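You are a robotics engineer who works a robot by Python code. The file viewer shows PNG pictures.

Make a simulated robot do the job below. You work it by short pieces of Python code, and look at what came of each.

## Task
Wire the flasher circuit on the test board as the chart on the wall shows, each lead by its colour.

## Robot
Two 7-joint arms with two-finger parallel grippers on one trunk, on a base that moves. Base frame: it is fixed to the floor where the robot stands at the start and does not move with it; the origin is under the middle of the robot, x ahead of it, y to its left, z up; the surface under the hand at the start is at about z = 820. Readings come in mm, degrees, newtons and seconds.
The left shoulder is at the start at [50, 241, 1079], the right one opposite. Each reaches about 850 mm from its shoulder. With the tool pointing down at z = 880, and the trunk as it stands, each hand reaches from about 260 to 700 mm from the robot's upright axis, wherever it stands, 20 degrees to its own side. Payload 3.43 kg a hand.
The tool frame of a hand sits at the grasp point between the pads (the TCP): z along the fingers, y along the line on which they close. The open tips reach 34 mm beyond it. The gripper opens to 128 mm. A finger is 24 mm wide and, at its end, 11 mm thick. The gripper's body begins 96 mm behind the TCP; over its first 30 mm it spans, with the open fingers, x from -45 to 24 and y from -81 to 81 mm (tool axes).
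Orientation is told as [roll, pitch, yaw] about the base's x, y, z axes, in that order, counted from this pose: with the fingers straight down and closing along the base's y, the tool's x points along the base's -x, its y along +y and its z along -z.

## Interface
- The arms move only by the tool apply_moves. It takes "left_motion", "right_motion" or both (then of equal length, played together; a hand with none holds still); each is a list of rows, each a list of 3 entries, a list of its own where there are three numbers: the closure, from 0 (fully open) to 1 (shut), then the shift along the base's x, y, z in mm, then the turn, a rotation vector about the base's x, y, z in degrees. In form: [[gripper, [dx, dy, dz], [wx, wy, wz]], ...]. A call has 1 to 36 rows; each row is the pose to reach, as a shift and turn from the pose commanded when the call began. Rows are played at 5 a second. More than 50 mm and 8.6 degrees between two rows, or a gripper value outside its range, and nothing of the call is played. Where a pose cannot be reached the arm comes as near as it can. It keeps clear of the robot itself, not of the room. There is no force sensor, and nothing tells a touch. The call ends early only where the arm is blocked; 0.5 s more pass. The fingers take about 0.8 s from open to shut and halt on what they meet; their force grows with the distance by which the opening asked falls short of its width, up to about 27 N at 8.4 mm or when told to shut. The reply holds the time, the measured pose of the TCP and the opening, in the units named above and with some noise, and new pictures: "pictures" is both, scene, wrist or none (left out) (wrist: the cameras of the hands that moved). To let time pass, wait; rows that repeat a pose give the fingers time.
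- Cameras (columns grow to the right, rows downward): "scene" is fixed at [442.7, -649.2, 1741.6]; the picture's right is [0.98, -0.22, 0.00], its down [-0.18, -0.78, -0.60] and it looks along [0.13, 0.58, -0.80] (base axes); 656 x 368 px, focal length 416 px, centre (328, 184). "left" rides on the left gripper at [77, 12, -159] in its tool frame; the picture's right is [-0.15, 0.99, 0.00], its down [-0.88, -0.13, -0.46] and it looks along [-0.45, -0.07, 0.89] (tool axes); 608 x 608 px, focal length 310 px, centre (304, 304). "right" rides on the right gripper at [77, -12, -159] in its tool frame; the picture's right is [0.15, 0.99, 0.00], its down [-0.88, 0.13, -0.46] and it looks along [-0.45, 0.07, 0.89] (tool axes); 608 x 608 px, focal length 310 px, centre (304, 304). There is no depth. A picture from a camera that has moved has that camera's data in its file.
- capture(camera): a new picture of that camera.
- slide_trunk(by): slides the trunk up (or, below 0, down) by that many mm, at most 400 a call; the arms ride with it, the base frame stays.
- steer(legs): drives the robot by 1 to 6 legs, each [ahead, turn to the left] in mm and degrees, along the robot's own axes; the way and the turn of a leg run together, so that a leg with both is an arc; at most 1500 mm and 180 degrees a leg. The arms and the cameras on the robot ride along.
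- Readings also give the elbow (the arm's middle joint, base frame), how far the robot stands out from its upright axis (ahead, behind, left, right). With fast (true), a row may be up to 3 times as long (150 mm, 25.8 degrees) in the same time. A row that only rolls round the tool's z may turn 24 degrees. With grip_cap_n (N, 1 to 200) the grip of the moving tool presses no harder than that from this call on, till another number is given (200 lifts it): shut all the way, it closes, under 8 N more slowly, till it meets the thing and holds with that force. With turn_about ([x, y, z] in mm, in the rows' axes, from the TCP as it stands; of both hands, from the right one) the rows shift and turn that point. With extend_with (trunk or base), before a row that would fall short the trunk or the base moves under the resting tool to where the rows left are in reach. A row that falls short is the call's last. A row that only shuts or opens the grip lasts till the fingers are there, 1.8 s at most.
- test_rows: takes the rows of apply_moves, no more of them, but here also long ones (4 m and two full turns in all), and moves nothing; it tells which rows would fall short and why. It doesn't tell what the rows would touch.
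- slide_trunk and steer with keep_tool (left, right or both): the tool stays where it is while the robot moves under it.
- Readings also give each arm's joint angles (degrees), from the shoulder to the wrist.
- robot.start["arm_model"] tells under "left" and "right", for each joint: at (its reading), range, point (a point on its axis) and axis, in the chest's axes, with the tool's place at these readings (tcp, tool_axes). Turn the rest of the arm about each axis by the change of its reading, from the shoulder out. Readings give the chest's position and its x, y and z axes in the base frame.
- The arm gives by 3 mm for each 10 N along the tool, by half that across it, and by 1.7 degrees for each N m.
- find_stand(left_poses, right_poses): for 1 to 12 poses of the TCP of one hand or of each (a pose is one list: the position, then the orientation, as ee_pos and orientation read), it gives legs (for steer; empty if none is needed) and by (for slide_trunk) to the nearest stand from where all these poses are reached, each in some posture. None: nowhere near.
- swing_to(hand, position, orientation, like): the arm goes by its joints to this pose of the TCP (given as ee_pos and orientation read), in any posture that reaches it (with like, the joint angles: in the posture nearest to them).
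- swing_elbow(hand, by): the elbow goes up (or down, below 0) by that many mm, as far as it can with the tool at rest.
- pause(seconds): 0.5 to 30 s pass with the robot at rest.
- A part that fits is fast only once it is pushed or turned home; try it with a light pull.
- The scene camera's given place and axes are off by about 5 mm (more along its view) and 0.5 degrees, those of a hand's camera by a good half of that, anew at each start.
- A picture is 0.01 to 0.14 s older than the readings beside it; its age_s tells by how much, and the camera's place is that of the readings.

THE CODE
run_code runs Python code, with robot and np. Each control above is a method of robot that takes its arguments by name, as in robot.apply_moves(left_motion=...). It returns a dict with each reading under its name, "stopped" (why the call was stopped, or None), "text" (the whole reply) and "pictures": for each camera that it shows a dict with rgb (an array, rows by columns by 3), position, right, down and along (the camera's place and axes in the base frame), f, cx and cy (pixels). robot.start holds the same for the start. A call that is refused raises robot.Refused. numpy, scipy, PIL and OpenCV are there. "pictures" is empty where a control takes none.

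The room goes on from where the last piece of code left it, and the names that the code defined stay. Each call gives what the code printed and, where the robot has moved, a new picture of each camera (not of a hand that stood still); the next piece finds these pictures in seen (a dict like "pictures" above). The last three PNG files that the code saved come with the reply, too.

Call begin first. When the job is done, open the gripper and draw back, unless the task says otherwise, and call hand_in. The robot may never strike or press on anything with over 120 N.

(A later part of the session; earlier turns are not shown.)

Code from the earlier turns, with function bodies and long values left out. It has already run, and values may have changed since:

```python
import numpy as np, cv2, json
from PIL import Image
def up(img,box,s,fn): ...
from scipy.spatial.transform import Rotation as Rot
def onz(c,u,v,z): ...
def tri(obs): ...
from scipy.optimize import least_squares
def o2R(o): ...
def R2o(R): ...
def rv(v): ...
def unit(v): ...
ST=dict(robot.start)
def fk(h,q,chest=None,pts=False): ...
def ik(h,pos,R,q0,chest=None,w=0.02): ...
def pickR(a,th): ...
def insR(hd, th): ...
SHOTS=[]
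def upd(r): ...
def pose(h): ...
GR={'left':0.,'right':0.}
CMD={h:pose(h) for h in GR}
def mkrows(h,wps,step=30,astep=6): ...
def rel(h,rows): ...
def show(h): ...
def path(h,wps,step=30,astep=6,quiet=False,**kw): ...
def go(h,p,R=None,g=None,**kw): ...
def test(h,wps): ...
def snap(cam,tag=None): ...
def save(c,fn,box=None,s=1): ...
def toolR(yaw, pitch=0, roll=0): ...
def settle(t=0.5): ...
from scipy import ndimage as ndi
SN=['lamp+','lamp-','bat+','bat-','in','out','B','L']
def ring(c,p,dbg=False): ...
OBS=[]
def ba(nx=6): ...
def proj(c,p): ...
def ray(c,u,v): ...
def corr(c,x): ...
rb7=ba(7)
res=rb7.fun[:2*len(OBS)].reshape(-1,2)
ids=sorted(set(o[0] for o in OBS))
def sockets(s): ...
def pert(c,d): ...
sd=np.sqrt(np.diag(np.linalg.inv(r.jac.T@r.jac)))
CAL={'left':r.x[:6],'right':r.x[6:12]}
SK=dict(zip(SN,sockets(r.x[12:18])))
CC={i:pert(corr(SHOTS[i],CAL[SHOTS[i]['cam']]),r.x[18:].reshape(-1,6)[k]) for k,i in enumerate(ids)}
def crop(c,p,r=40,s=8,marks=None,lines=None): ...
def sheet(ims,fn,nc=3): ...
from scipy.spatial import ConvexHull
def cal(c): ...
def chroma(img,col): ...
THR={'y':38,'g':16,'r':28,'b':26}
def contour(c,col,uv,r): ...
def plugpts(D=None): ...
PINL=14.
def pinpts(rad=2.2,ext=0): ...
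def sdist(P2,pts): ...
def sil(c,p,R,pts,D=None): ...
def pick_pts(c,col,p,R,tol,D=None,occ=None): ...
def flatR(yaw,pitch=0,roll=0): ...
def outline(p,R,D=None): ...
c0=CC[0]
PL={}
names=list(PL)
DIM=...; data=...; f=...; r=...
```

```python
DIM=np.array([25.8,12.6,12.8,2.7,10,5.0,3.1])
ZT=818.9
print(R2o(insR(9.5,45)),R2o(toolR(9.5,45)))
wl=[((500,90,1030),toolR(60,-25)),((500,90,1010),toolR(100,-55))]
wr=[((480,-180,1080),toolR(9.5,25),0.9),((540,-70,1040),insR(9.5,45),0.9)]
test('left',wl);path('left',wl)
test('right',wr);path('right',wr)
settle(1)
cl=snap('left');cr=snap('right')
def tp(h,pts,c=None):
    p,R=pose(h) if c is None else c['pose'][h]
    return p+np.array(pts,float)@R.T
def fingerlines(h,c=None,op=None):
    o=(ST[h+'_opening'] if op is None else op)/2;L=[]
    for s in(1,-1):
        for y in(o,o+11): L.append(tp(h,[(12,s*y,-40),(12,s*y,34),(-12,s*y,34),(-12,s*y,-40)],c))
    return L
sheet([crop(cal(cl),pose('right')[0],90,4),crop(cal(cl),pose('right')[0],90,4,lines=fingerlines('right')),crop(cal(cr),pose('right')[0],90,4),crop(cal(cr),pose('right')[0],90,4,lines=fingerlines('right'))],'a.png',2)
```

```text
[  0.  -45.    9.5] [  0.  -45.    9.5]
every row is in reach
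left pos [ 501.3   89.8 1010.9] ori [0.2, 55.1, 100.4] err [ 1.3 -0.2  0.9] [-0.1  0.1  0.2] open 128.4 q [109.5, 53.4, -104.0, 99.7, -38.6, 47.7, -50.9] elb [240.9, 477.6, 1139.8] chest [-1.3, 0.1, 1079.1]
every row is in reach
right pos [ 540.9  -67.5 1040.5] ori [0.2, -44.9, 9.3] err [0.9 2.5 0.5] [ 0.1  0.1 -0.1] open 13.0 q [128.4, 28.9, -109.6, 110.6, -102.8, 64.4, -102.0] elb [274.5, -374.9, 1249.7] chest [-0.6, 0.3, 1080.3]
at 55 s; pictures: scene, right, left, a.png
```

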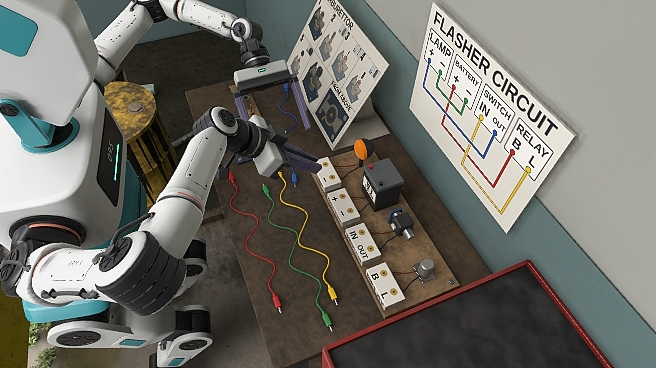

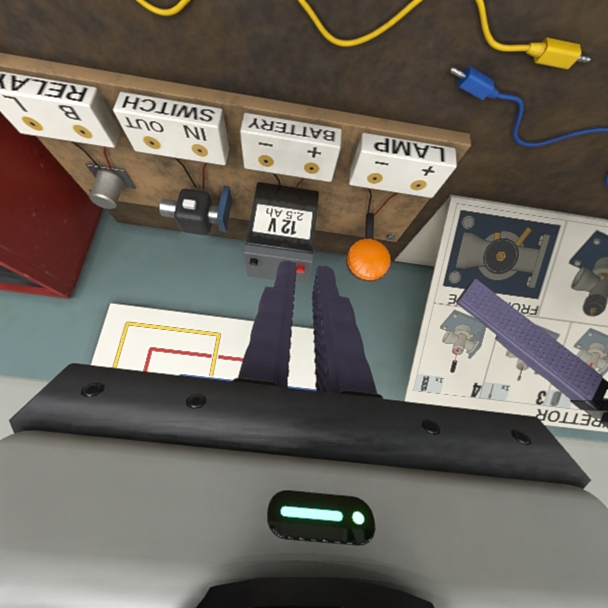

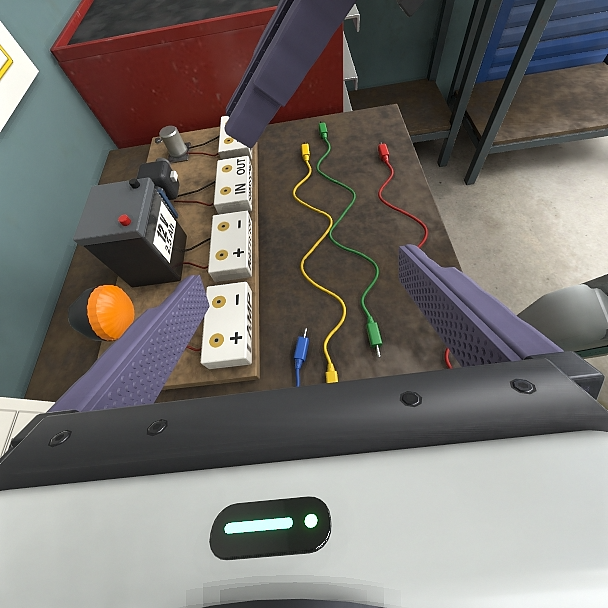

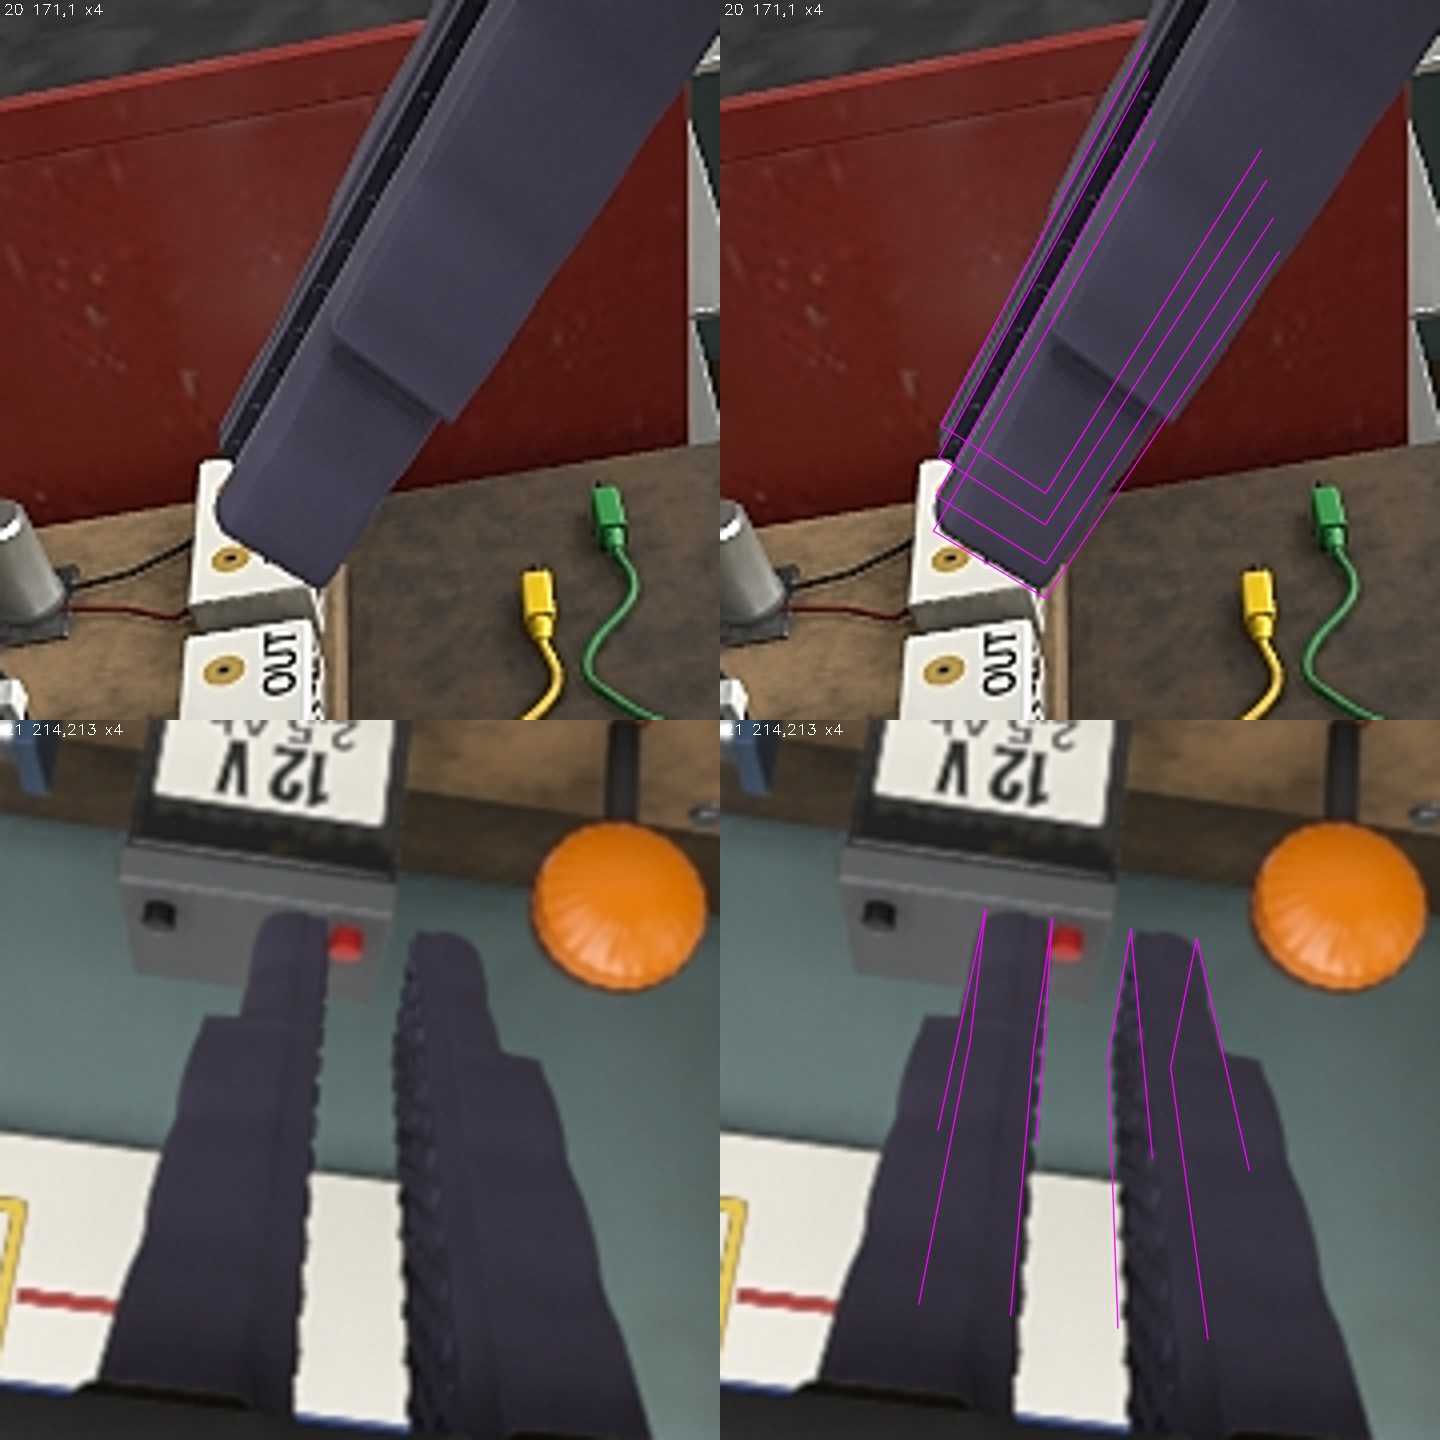

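```python
def fine(h,p,R=None,tol=0.35,n=3,quiet=False):
    p=np.array(p,float);R=CMD[h][1] if R is None else R
    go(h,p,R,quiet=True);settle(0.5)
    for i in range(n):
        pm,Rm=pose(h);dr=Rot.from_matrix(R@Rm.T).as_rotvec(degrees=True)
        if np.abs(p-pm).max()<tol and np.abs(dr).max()<0.35: break
        if np.linalg.norm(p-pm)>6: print('large error, not correcting',p-pm);break
        CMD[h]=(pm,Rm);go(h,p,R,quiet=True);settle(0.5)
    if not quiet: show(h)
def grasp_pose(pl,th=45,clear=1.2,under=False,c2=2.2):
    a=flatR(pl[3])[:,0];R=pickR(a,th)
    C1=np.r_[pl[:2],ZT+clear]+a*(-c2-24*np.cos(np.radians(th)))
    p=C1-R@np.array([-12,0,34.])
    if under: R=R@np.diag([-1.,-1,1])
    return p,R
def fit_flat(cs,col,pl,tols=(8,4,2,1.5),freez=False):
    x=np.array([pl[0],pl[1],pl[3],ZT+6.4])
    for tol in tols:
        data=[(c,pick_pts(c,col,np.r_[x[:2],x[3]],flatR(x[2]),tol)) for c in cs]
        data=[d for d in data if len(d[1])>10]
        f=lambda x:np.concatenate([sil(c,np.r_[x[:2],x[3]],flatR(x[2]),pts) +0.2 for c,pts in data]+[[(x[3]-ZT-6.4)*(0.01 if freez else 100)]])
        r=least_squares(f,x,loss='soft_l1',f_scale=0.4);x=r.x
    print('fit',x,'n',[len(d[1]) for d in data],'rms %.2f'%np.std(r.fun))
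    return np.array([x[0],x[1],x[3],x[2],0,0])
def plugcrop(c,pl,r=50,s=6,extra=[]):
    R=flatR(*pl[3:]);return crop(c,pl[:3]-R[:,0]*12,r,s,lines=outline(pl[:3],R)+extra)
wl=[((450,200,1080),toolR(70,-25)),((400,330,1100),toolR(40,0))]
test('left',wl);path('left',wl)
p,R=grasp_pose(PL['yL']);print(p,R2o(R))
wr=[((500,-20,1020),toolR(-30,0),0.75),(p+[0,0,60],R,0.75)]
test('right',wr+[(p,R)]);path('right',wr);fine('right',p+[0,0,40],R)
c=cal(snap('right'));pl=fit_flat([c],'y',PL['yL']);print(PL['yL'])
sheet([plugcrop(c,pl,60,6)],'a.png',1)
```

```text
every row is in reach
left pos [ 398.6  330.4 1100.8] ori [-0.2, 0.2, 40.1] err [-1.4  0.4  0.8] [-0.3  0.   0.1] open 128.4 q [141.5, 56.5, -110.6, 94.3, -60.3, 110.9, -101.7] elb [172.1, 490.3, 1218.6] chest [1.0, -0.1, 1079.3]
[491.99  70.33 852.63] [  0.    45.   -81.15]
every row is in reach
right pos [493.4  72.4 912.2] ori [-0.1, 44.9, -81.5] err [ 1.41  2.07 -0.43] [-0.1  0.1 -0.3] open 32.0 q [97.5, 21.3, -100.9, 80.7, -46.1, 51.7, -54.9] elb [345.0, -334.3, 1112.2] chest [-0.0, 0.5, 1077.4]
right pos [491.9  72.  890.6] ori [-0.5, 45.5, -81.4] err [-0.09  1.67 -2.03] [0.4 0.4 0.1] open 32.0 q [94.9, 21.2, -102.1, 80.3, -46.0, 50.0, -57.6] elb [344.1, -335.3, 1103.6] chest [-0.1, -0.5, 1082.8]
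fit [485.87 105.07  99.01 825.3 ] n [106] rms 0.17
[486.65 104.65 824.85  98.85   1.05   2.6 ]
at 68 s; pictures: scene, right, left, a.png
```

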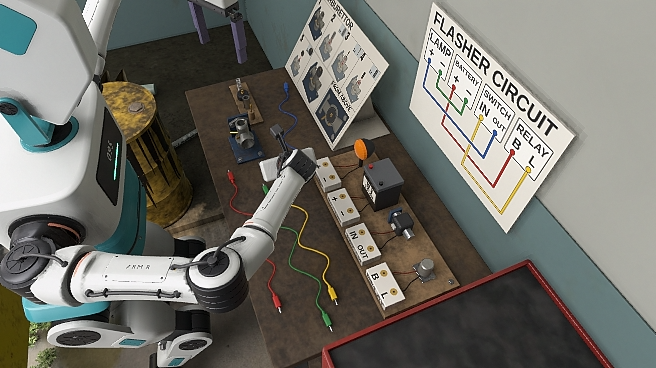

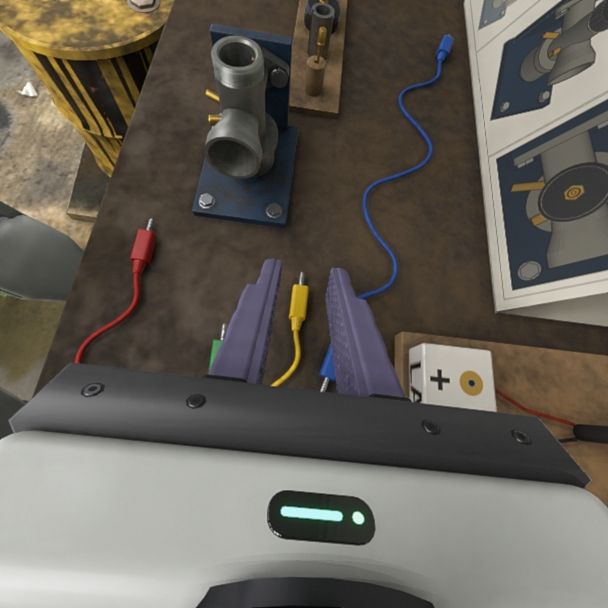

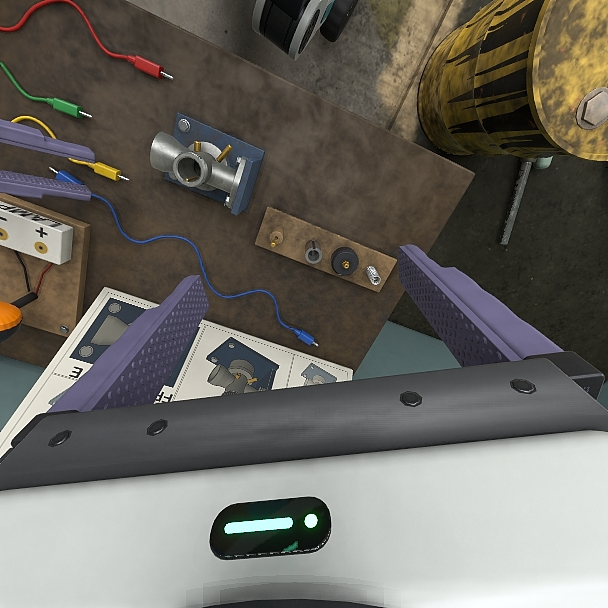

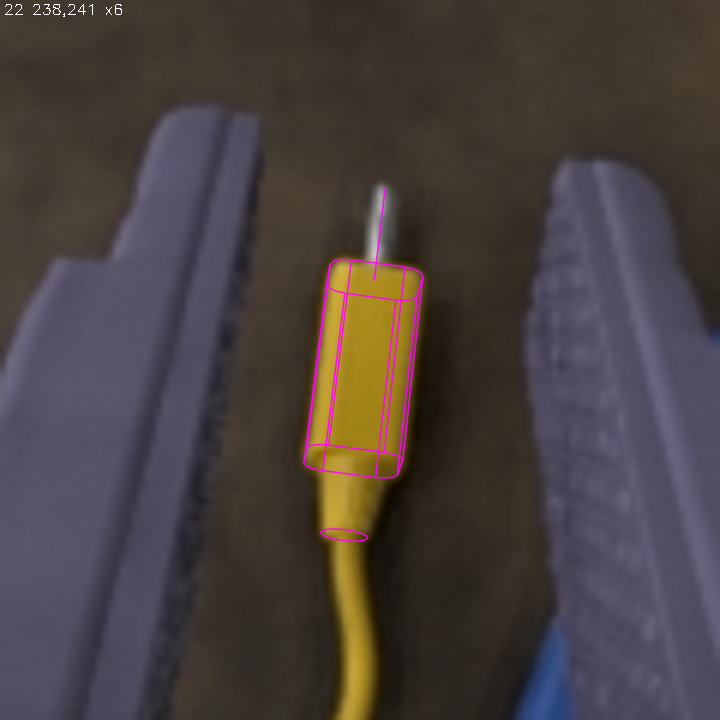

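```python
def rd(h): print(ST['time_s'],ST[h+'_ee_pos'],ST[h+'_orientation'],ST['chest position'],ST[h+'_joint angles'])
for i in range(3): settle(1);rd('right')
def nudge(h,d,w=(0,0,0),rows=1):
    p,R=CMD[h];tgt=(GR[h],p+np.array(d,float),rv(w)@R)
    r=upd(robot.apply_moves(**{h+'_motion':rel(h,[tgt]*rows)},pictures='none'));CMD[h]=tgt[1:];return r
for d in [(0,0,0),(0,0,1),(0,0,1),(0,-1,0),(0,-1,0),(1,0,0),(-1,0,0)]:
    print('step',d);nudge('right',d);rd('right');settle(1);rd('right')
```

```text
68.9 [491.9, 72.0, 890.8] [-0.5, 45.3, -81.4] [-0.1, -0.5, 1082.8] [94.9, 21.2, -102.1, 80.3, -46.0, 50.0, -57.6]
69.9 [491.9, 72.0, 890.7] [-0.5, 45.3, -81.4] [-0.1, -0.5, 1082.8] [94.9, 21.2, -102.1, 80.3, -46.0, 50.0, -57.6]
70.9 [491.9, 72.0, 890.7] [-0.5, 45.3, -81.4] [-0.1, -0.5, 1082.8] [94.9, 21.2, -102.1, 80.3, -46.0, 50.0, -57.6]
step (0, 0, 0)
71.2 [491.9, 72.0, 890.7] [-0.5, 45.3, -81.4] [-0.1, -0.5, 1082.8] [94.9, 21.2, -102.1, 80.3, -46.0, 50.0, -57.6]
72.2 [491.9, 72.0, 890.7] [-0.5, 45.3, -81.4] [-0.1, -0.5, 1082.8] [94.9, 21.2, -102.1, 80.3, -46.0, 50.0, -57.6]
step (0, 0, 1)
72.6 [491.3, 71.6, 892.1] [-0.5, 45.3, -81.4] [-0.1, -0.5, 1082.8] [95.0, 21.2, -102.1, 80.3, -45.9, 50.0, -57.5]
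73.6 [491.3, 71.5, 892.1] [-0.5, 45.3, -81.4] [-0.1, -0.5, 1082.8] [95.0, 21.2, -102.1, 80.3, -45.9, 50.0, -57.5]
step (0, 0, 1)
74.0 [492.4, 72.1, 893.6] [-0.5, 45.3, -81.4] [-0.1, -0.5, 1082.8] [95.1, 21.2, -102.1, 80.3, -45.9, 50.1, -57.4]
75.0 [492.4, 72.0, 893.6] [-0.5, 45.3, -81.4] [-0.1, -0.5, 1082.8] [95.1, 21.2, -102.1, 80.3, -45.9, 50.1, -57.4]
step (0, -1, 0)
75.5 [491.7, 70.4, 893.3] [-0.4, 45.4, -81.4] [-0.1, -0.5, 1082.8] [95.1, 21.4, -102.1, 80.5, -45.9, 50.1, -57.4]
76.5 [491.7, 70.4, 893.4] [-0.5, 45.3, -81.4] [-0.1, -0.5, 1082.8] [95.1, 21.4, -102.0, 80.5, -45.9, 50.1, -57.4]
step (0, -1, 0)
76.9 [490.8, 71.4, 893.4] [-0.4, 45.3, -81.4] [-0.1, -0.5, 1082.8] [95.1, 21.6, -102.1, 80.6, -46.0, 50.1, -57.5]
77.9 [490.8, 71.3, 893.5] [-0.4, 45.4, -81.4] [-0.1, -0.5, 1082.8] [95.1, 21.6, -102.0, 80.6, -46.0, 50.1, -57.5]
step (1, 0, 0)
78.3 [492.6, 69.7, 893.3] [-0.4, 45.3, -81.4] [-0.1, -0.5, 1082.8] [95.0, 21.5, -102.0, 80.3, -45.9, 50.3, -57.6]
79.3 [492.5, 69.9, 893.3] [-0.4, 45.3, -81.4] [-0.1, -0.5, 1082.8] [95.0, 21.5, -102.0, 80.3, -45.9, 50.3, -57.6]
step (-1, 0, 0)
79.6 [492.6, 69.9, 893.4] [-0.4, 45.3, -81.4] [-0.1, -0.5, 1082.8] [95.0, 21.5, -102.0, 80.3, -45.9, 50.3, -57.6]
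80.6 [492.6, 69.8, 893.3] [-0.4, 45.3, -81.4] [-0.1, -0.5, 1082.8] [95.0, 21.5, -102.0, 80.3, -45.9, 50.3, -57.6]
at 81 s; pictures: scene
```

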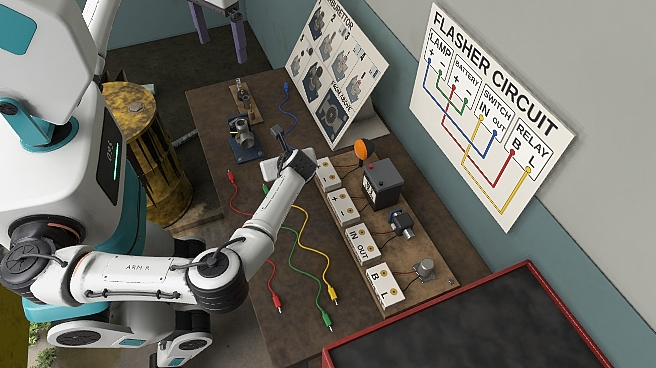

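```python
MOUNT={}
for h in GR:
    ps=[];Rs=[]
    for c in SHOTS:
        if c['cam']==h and c['id']>=9:
            p,R=c['pose'][h];d=corr(c,CAL[h])
            ps.append(R.T@(d['position']-p));Rs.append(R.T@np.c_[d['right'],d['down'],d['along']])
    MOUNT[h]=(np.median(ps,0),Rot.from_matrix(Rs).mean().as_matrix());print(h,len(ps),MOUNT[h][0],np.std(ps,0))
ERR={'left':[],'right':[]}
def note(h):
    p,R=pose(h);ERR[h].append(np.r_[p-CMD[h][0],Rot.from_matrix(R@CMD[h][1].T).as_rotvec(degrees=True)])
def sync(h,k=5):
    e=np.mean(ERR[h][-k:],0);CMD[h]=(CMD[h][0]+e[:3],rv(e[3:])@CMD[h][1]);ERR[h]=[x-e for x in ERR[h]];return e
def mv(h,p,R=None,g=None,t=0.5,**kw):
    go(h,p,R,g,quiet=True,**kw);settle(t);note(h)
    print(h,'at',np.array(p),'err',ERR[h][-1],'open',ST[h+'_opening'],'chest z',ST['chest position'][2])
def camat(h,p,R,c):
    d=dict(c);d['position']=p+R@MOUNT[h][0];d['right'],d['down'],d['along']=(R@MOUNT[h][1]).T;d['hand']=(p,R);return d
def look(h,k=None):
    c=snap(h);p,R=CMD[h]
    if k:
        e=np.mean(ERR[h][-k:],0);p=p+e[:3];R=rv(e[3:])@R
    d=camat(h,p,R,c);CC[c['id']]=d;return d
note('right');e=ERR['right'][-1].copy();e[:3]=(-0.26,1.67,-1.33);ERR['right']=[e]*4
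sync('right')
p,R=grasp_pose(pl)
for dz in (30,20,12):
    mv('right',p+[0,0,dz],R);c=look('right');pl2=fit_flat([c],'y',pl)
sheet([plugcrop(c,pl2,60,6,extra=fingerlines('right',{'pose':CMD}))],'a.png',1)
```

```text
left 9 [  76.4    12.21 -155.38] [0.6  0.56 0.92]
right 5 [  80.44  -11.02 -159.49] [0.39 0.28 0.86]
right at [491.31  70.77 882.63] err [-1.11 -0.47  1.87  0.12 -0.12  0.05] open 32.0 chest z 1082.8
fit [486.37 106.54  98.81 825.3 ] n [107] rms 0.26
right at [491.31  70.77 872.63] err [-0.81  0.93  0.77  0.12 -0.12  0.05] open 32.0 chest z 1082.8
fit [486.36 105.2   98.83 825.3 ] n [112] rms 0.21
right at [491.31  70.77 864.63] err [ 0.39  0.23  0.47  0.12 -0.12  0.05] open 32.0 chest z 1082.8
fit [485.81 105.42  99.09 825.3 ] n [117] rms 0.27
at 84 s; pictures: scene, right, a.png
```

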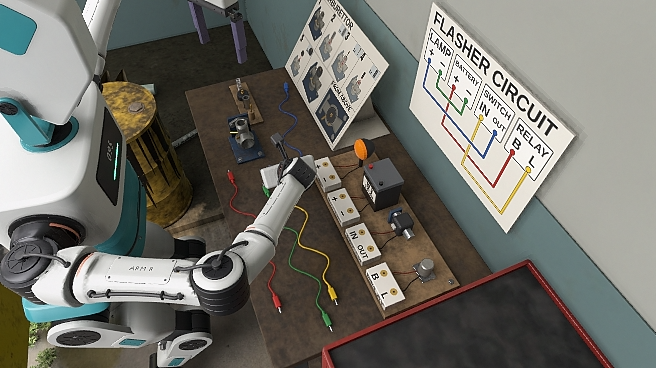

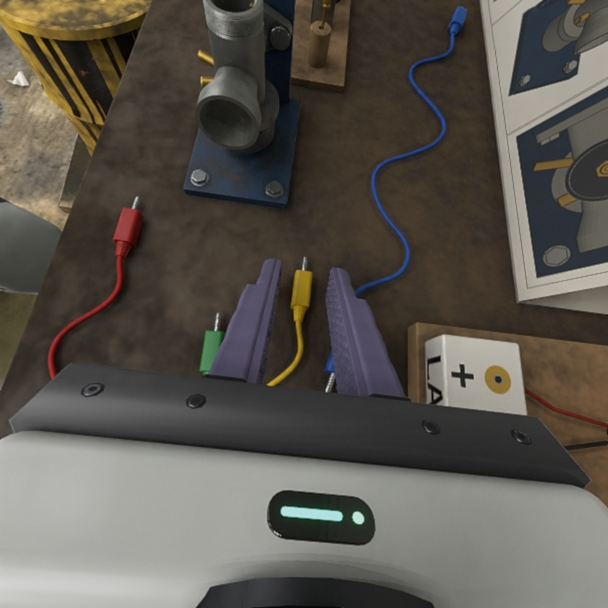

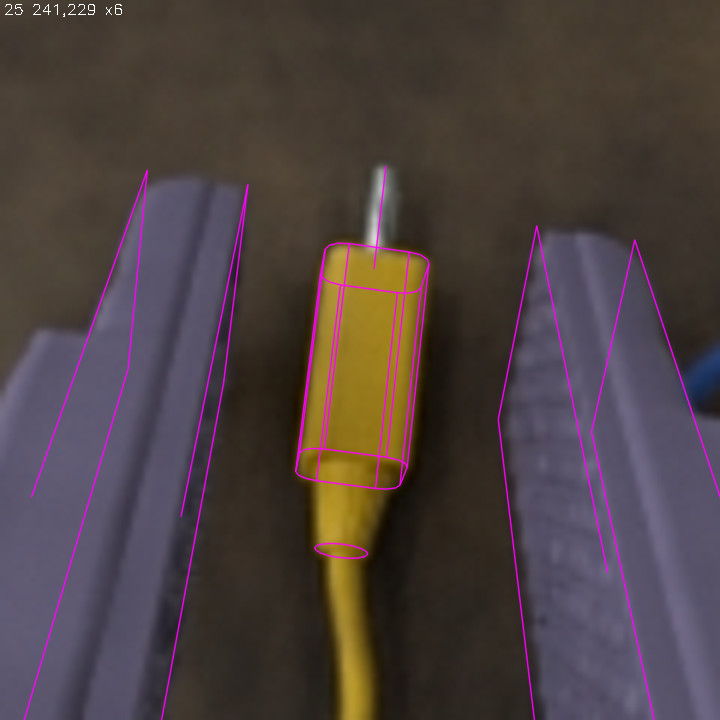

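```python
for h,s in(('left',1),('right',-1)):
    nom=np.array([77,12*s,-159.])+MOUNT[h][1]@CAL[h][:3]
    print(h,nom,MOUNT[h][0]);MOUNT[h]=((nom+MOUNT[h][0])/2,MOUNT[h][1])
print(sync('right',4))
c=look('right');pl=fit_flat([c],'y',pl2)
p,R=grasp_pose(pl)
mv('right',p+[0,0,4],R,step=8);mv('right',p,R,step=4)
c1=look('right');pl=fit_flat([c1],'y',pl)
def inhand_from_table(h,pl,c):
    p,R=c['hand'];return R.T@(pl[:3]-p),R.T@flatR(*pl[3:])
IH={};IH['right']=inhand_from_table('right',pl,c1);print(IH['right'])
mv('right',p,R,g=1.0)
c2=look('right')
mv('right',p+[0,0,30],R,step=10)
c3=look('right')
def held(h,c=None):
    p,R=CMD[h] if c is None else c['hand'];return p+R@IH[h][0],R@IH[h][1]
def heldcrop(c,h,ch=None,r=45,s=6,extra=[],marks=None):
    p,R=held(h,ch or c);return crop(c,p-R[:,0]*8,r,s,lines=outline(p,R)+extra,marks=marks)
sheet([heldcrop(c,'right') for c in(c1,c2,c3)],'a.png')
```

```text
left [  75.82   13.08 -155.76] [  76.4    12.21 -155.38]
right [  80.83  -11.81 -160.11] [  80.44  -11.02 -159.49]
[-0.38  0.17  0.78  0.09 -0.09  0.04]
fit [485.06 106.    99.18 825.3 ] n [117] rms 0.26
right at [490.6   71.72 856.63] err [ 0.8  -0.02 -0.13 -0.32  0.09 -0.24] open 32.0 chest z 1082.8
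right at [490.6   71.72 852.63] err [ 2.5  -0.52  0.27 -0.32  0.09 -0.24] open 32.0 chest z 1082.8
fit [484.7  106.58  98.78 825.3 ] n [124] rms 0.20
(array([ 5.67, -0.26, 44.32]), array([[ 0.71,  0.  ,  0.71],
       [ 0.01, -1.  , -0.  ],
       [ 0.71,  0.  , -0.71]]))
right at [490.6   71.72 852.63] err [ 2.4  -0.52  0.27 -0.32  0.09 -0.24] open 10.5 chest z 1082.8
right at [490.6   71.72 882.63] err [ 0.   -0.42  1.37 -0.32  0.09 -0.24] open 10.5 chest z 1082.8
at 89 s; pictures: scene, right, a.png
```

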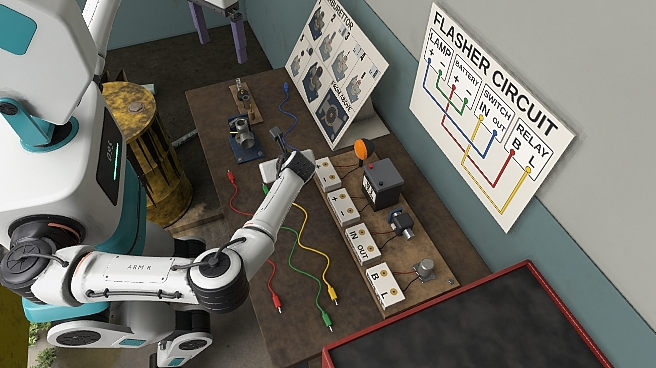

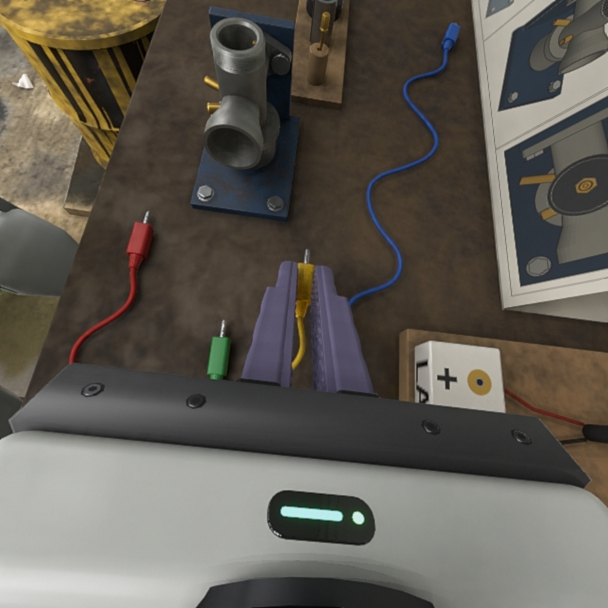

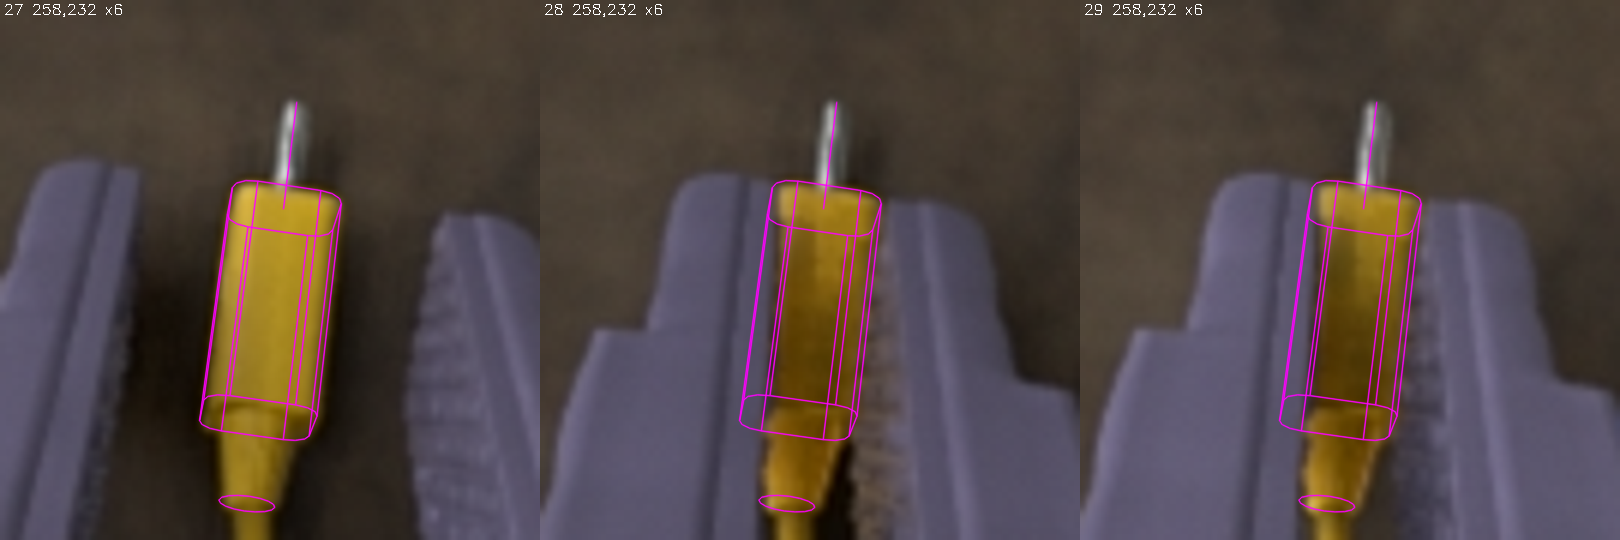

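```python
wr=[((495,45,930),toolR(-70,-35)),((515,-20,950),toolR(-45,-5)),((545,-110,950),toolR(-15,25)),((570,-175,940),toolR(9.5,45))]
test('right',wr)
path('right',wr[:2],step=20,astep=5);s1=snap('scene');c1=look('right')
path('right',wr[2:],step=20,astep=5);settle();note('right');s2=snap('scene');c2=look('right')
sheet([crop(s1,(310,230),120,3),crop(s2,(310,230),120,3)],'a.png',2)
```

```text
every row is in reach
right pos [517.  -19.1 948.4] ori [-0.2, 4.6, -44.9] err [ 2.   0.9 -1.6] [-0.4 -0.1  0.1] open 10.5 q [112.2, 8.0, -107.5, 66.3, -59.7, 86.1, -81.2] elb [337.8, -263.9, 1192.7] chest [1.4, 1.2, 1081.5]
right pos [ 570.3 -175.9  939.9] ori [0.0, -45.0, 9.7] err [ 0.3 -0.9 -0.1] [-0.   0.   0.2] open 10.5 q [122.6, 44.2, -125.2, 115.7, -120.2, 49.8, -103.6] elb [251.7, -445.0, 1200.2] chest [0.1, -0.2, 1083.3]
at 96 s; pictures: scene, right, a.png
```

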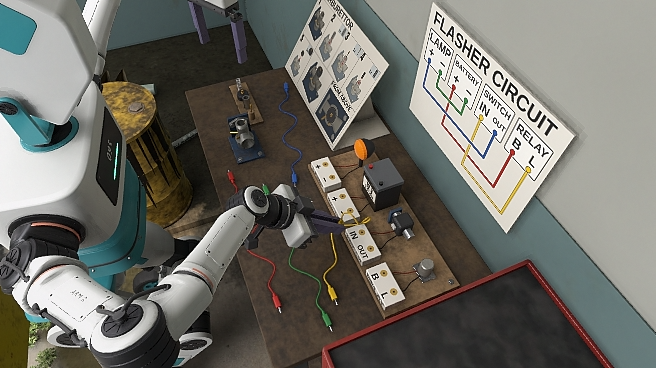

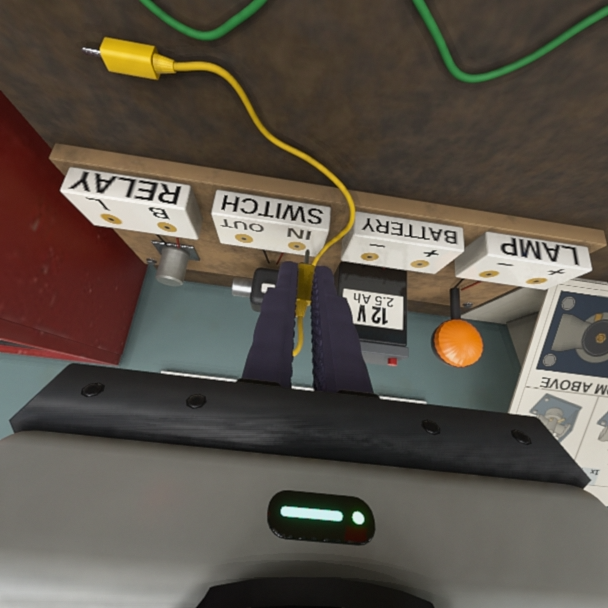

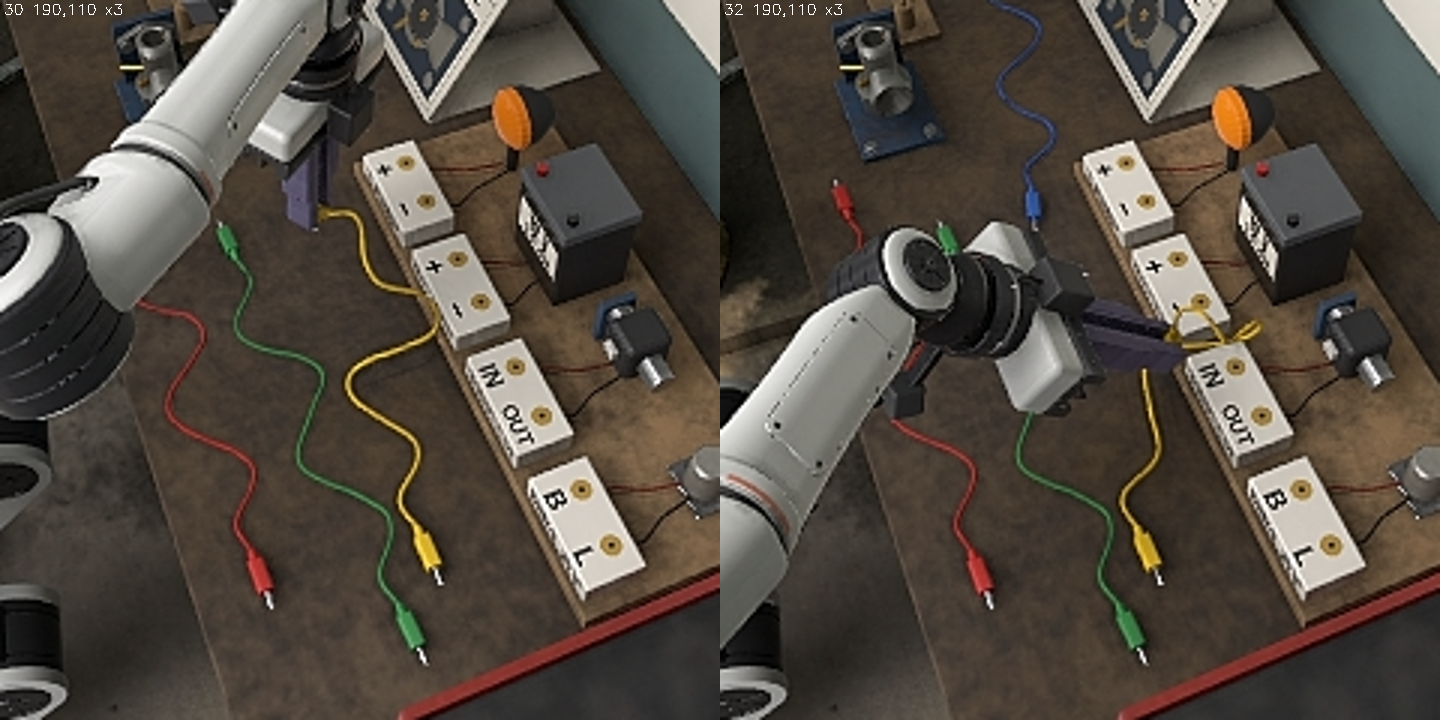

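```python
def obs_pose(h,tgt,hd,dh=230,dz=250,th=38):
    # camera-up pose that looks at tgt along heading hd
    d=np.array([np.cos(np.radians(hd)),np.sin(np.radians(hd)),0]);R=toolR(hd+180,-th)
    cam=np.array(tgt)-d*dh+[0,0,dz]
    return cam-R@MOUNT[h][0],R
p,R=obs_pose('left',SK['in'],-77);print(p,R2o(R))
wl=[((500,150,1060),toolR(80,-20),1.0),(p+[-30,0,50],R,1.0),(p,R,1.0)]
test('left',wl);path('left',wl);settle();note('left')
cl=look('left',1);cr=look('right',1)
sk=[SK[n] for n in SN]
sheet([heldcrop(cl,'right',cr,r=60,s=6,marks=sk),heldcrop(cr,'right',r=60,s=6,marks=sk)],'a.png',2)
```

```text
[621.69  22.86 939.37] [ -0.  38. 103.]
every row is in reach
left pos [620.3  23.8 942.5] ori [0.3, 38.1, 103.0] err [-1.39  0.94  3.13] [-0.2  0.2 -0.2] open 0.0 q [105.1, 20.1, -111.3, 60.8, -40.9, 56.4, -50.6] elb [337.5, 332.3, 1153.3] chest [0.2, 0.2, 1085.6]
at 100 s; pictures: scene, left, a.png
```

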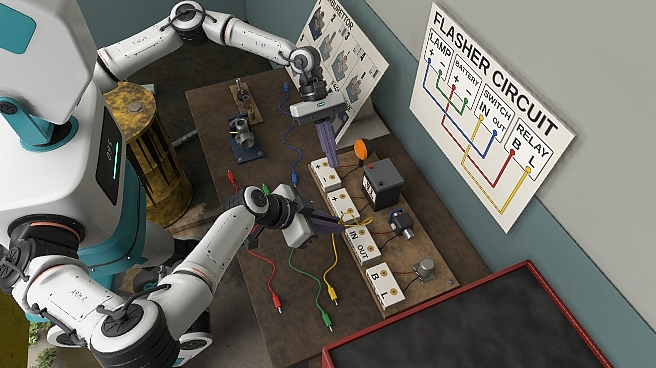

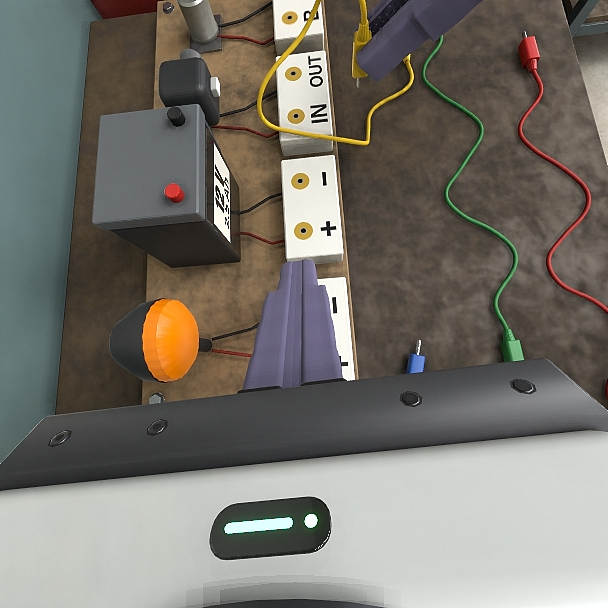

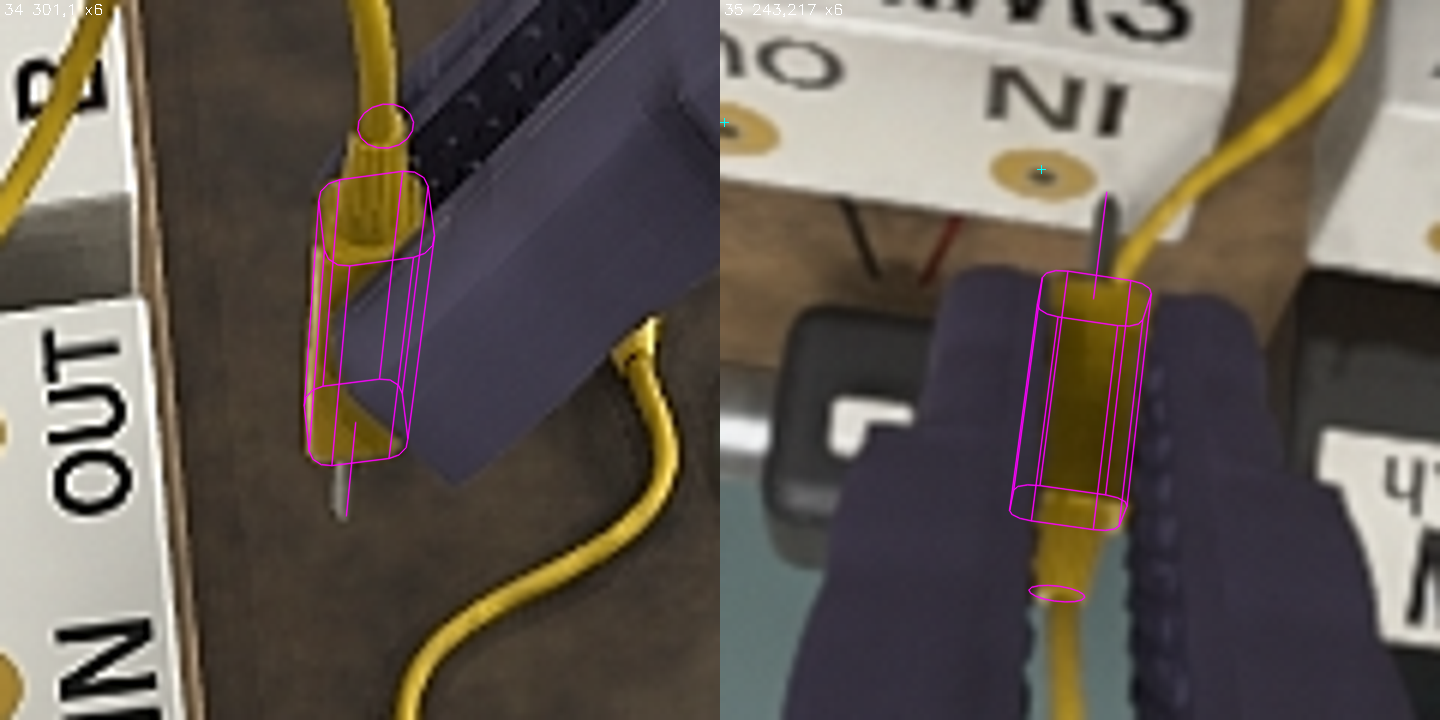

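```python
def tipof(h,c=None):
    p,R=held(h,c);return p+R[:,0]*PINL
def to_tip(h,t,R=None):
    R=CMD[h][1] if R is None else R
    return np.array(t,float)-R@(IH[h][0]+IH[h][1][:,0]*PINL)
sync('right',1);R=toolR(9.5,45)
mv('right',to_tip('right',SK['in']+[0,0,35],R),R,step=15)
mv('right',to_tip('right',SK['in']+[0,0,10],R),R,step=10)
cl=look('left',1);cr=look('right',2)
sheet([heldcrop(cl,'right',cr,r=45,s=8,marks=sk),heldcrop(cr,'right',r=45,s=8,marks=sk)],'a.png',2)
```

```text
right at [ 626.08 -173.55  943.16] err [ 0.52 -0.35  1.54 -0.    0.   -0.  ] open 10.5 chest z 1085.6
right at [ 626.08 -173.55  918.16] err [ 0.72 -0.35  0.24 -0.    0.   -0.  ] open 10.5 chest z 1082.5
at 104 s; pictures: scene, right, a.png
```

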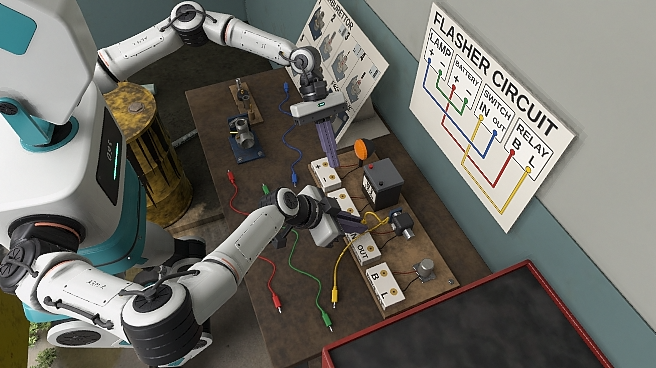

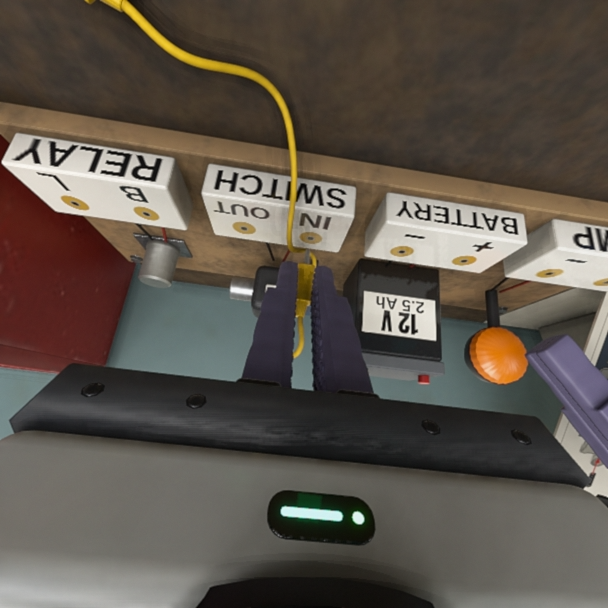

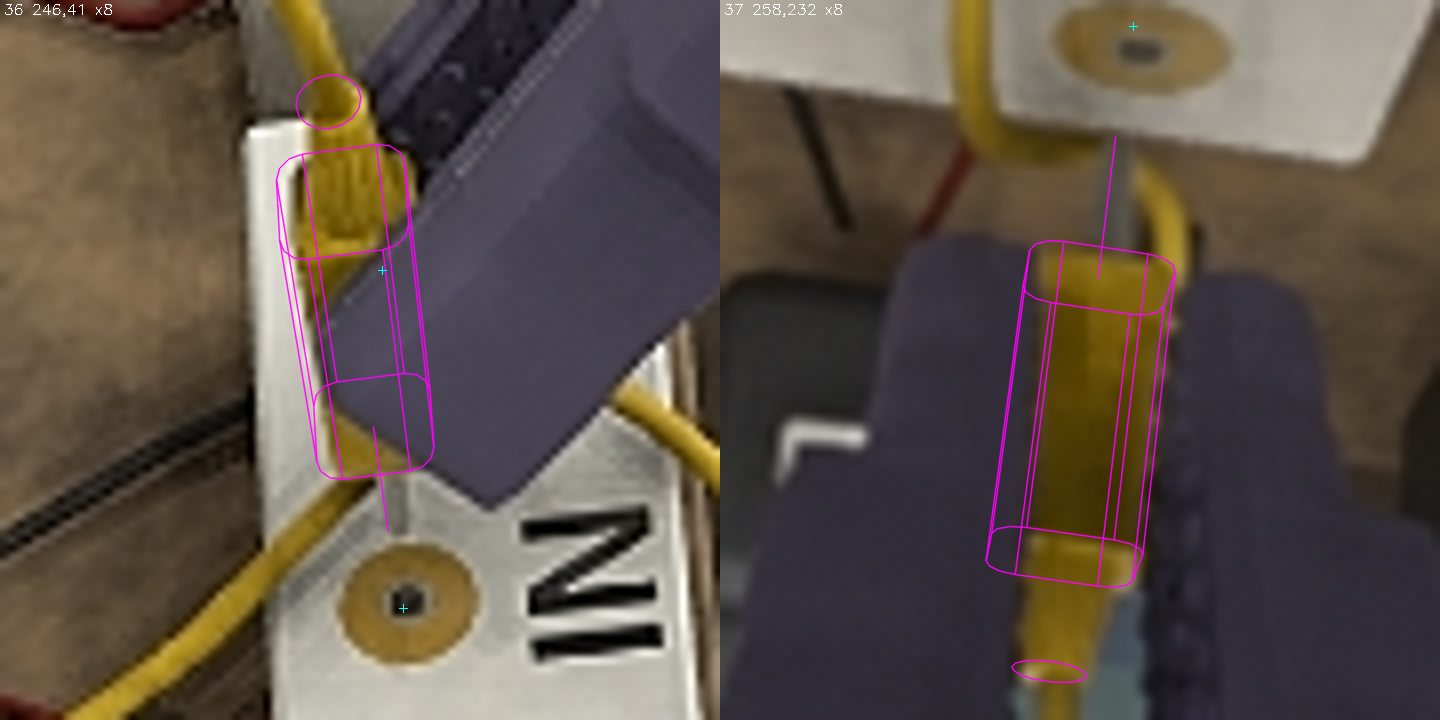

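```python
s1=snap('scene')
save(cl,'a.png',(100,0,560,300),3);save(s1,'b.png',(290,170,440,320),6)
```

```text
at 104 s; pictures: a.png, b.png
```

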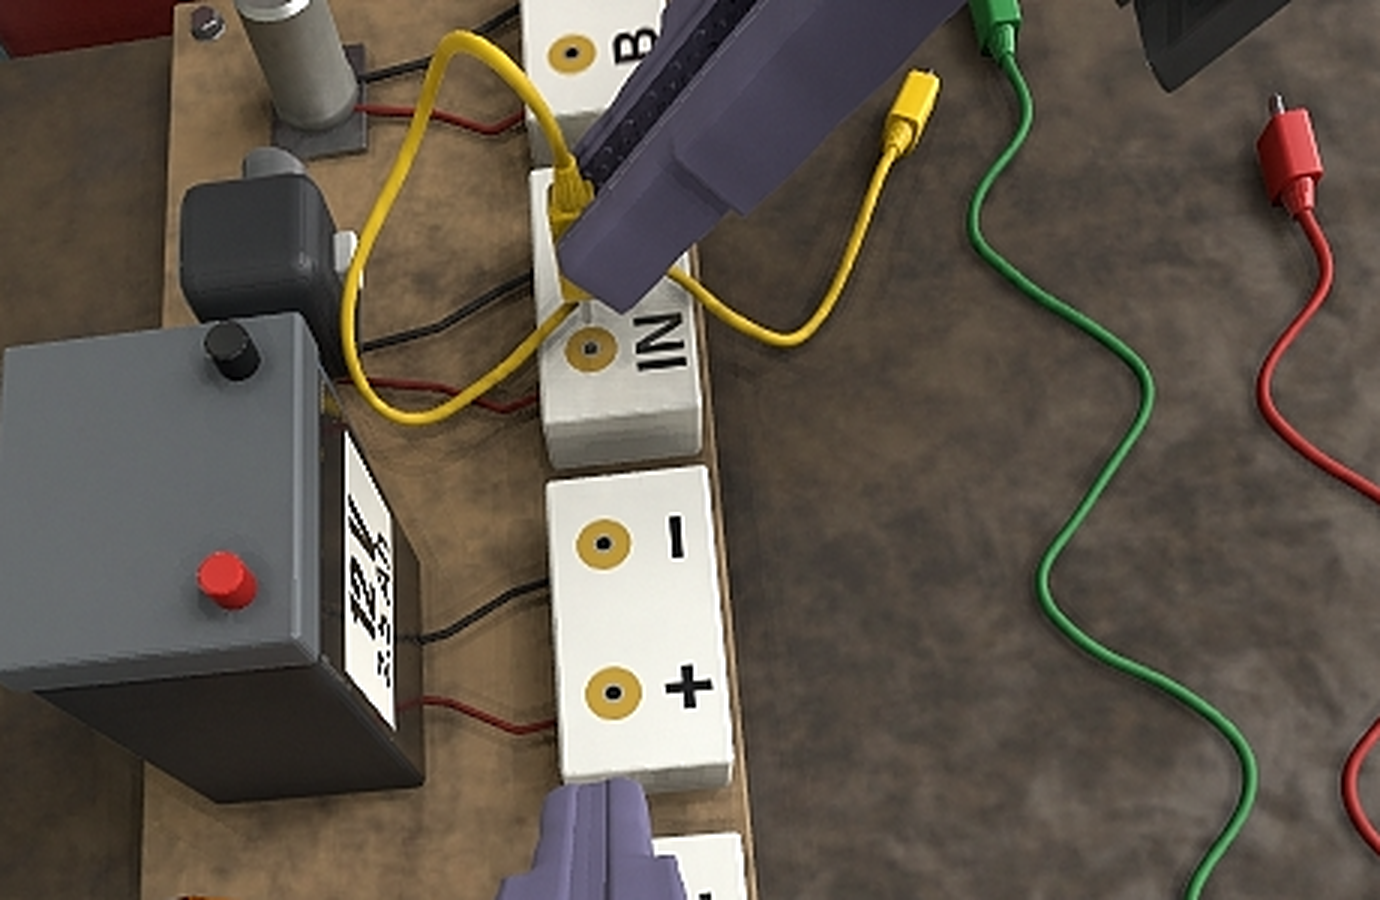

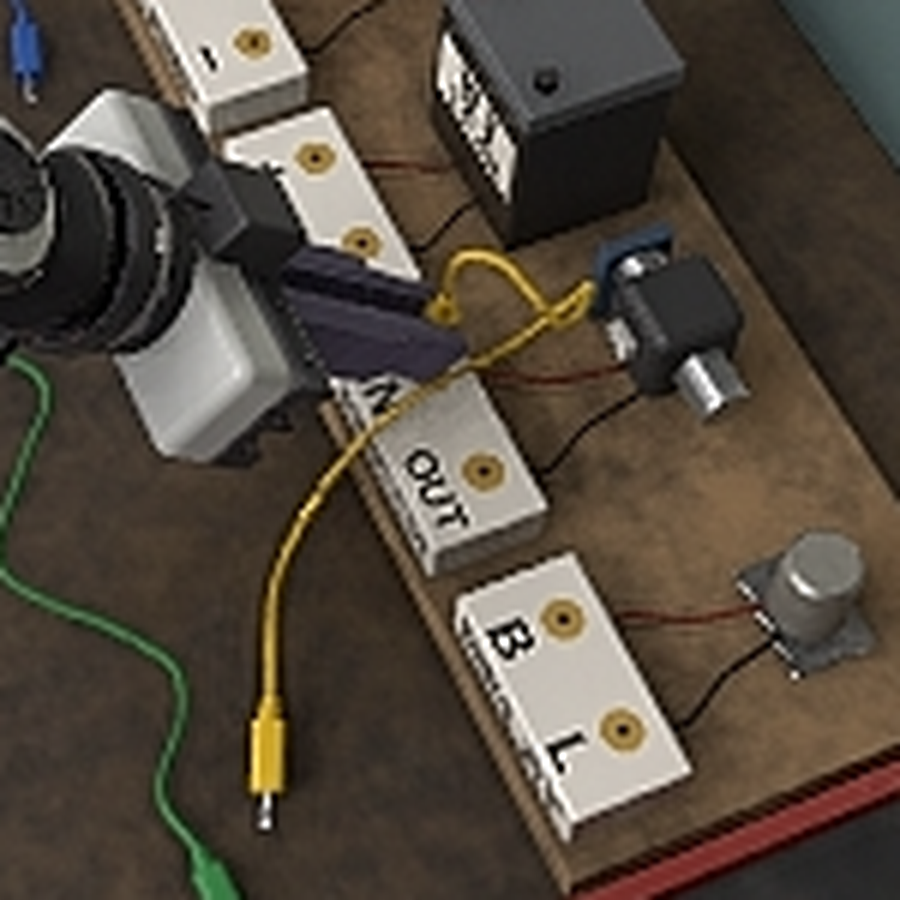

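```python
R=toolR(-20,45)
wr=[(to_tip('right',SK['in']+[0,0,30]),None),(to_tip('right',SK['in']+[3,-20,30],R),R),(to_tip('right',SK['in']+[0,0,12],R),R)]
test('right',wr);path('right',wr,step=10,astep=4);settle();note('right')
cl=look('left',1);cr=look('right',1);s1=snap('scene')
save(cl,'a.png',(100,0,560,300),3);save(s1,'b.png',(290,170,440,320),6)
```

```text
every row is in reach
right pos [ 627.9 -158.5  920.7] ori [0.2, -45.3, -20.2] err [0.47 1.2  0.54] [ 0.  -0.3 -0.1] open 10.5 q [115.2, 21.4, -123.2, 94.9, -116.1, 67.8, -78.1] elb [321.4, -336.8, 1199.7] chest [0.3, -0.4, 1082.2]
at 107 s; pictures: scene, right, a.png, b.png
```

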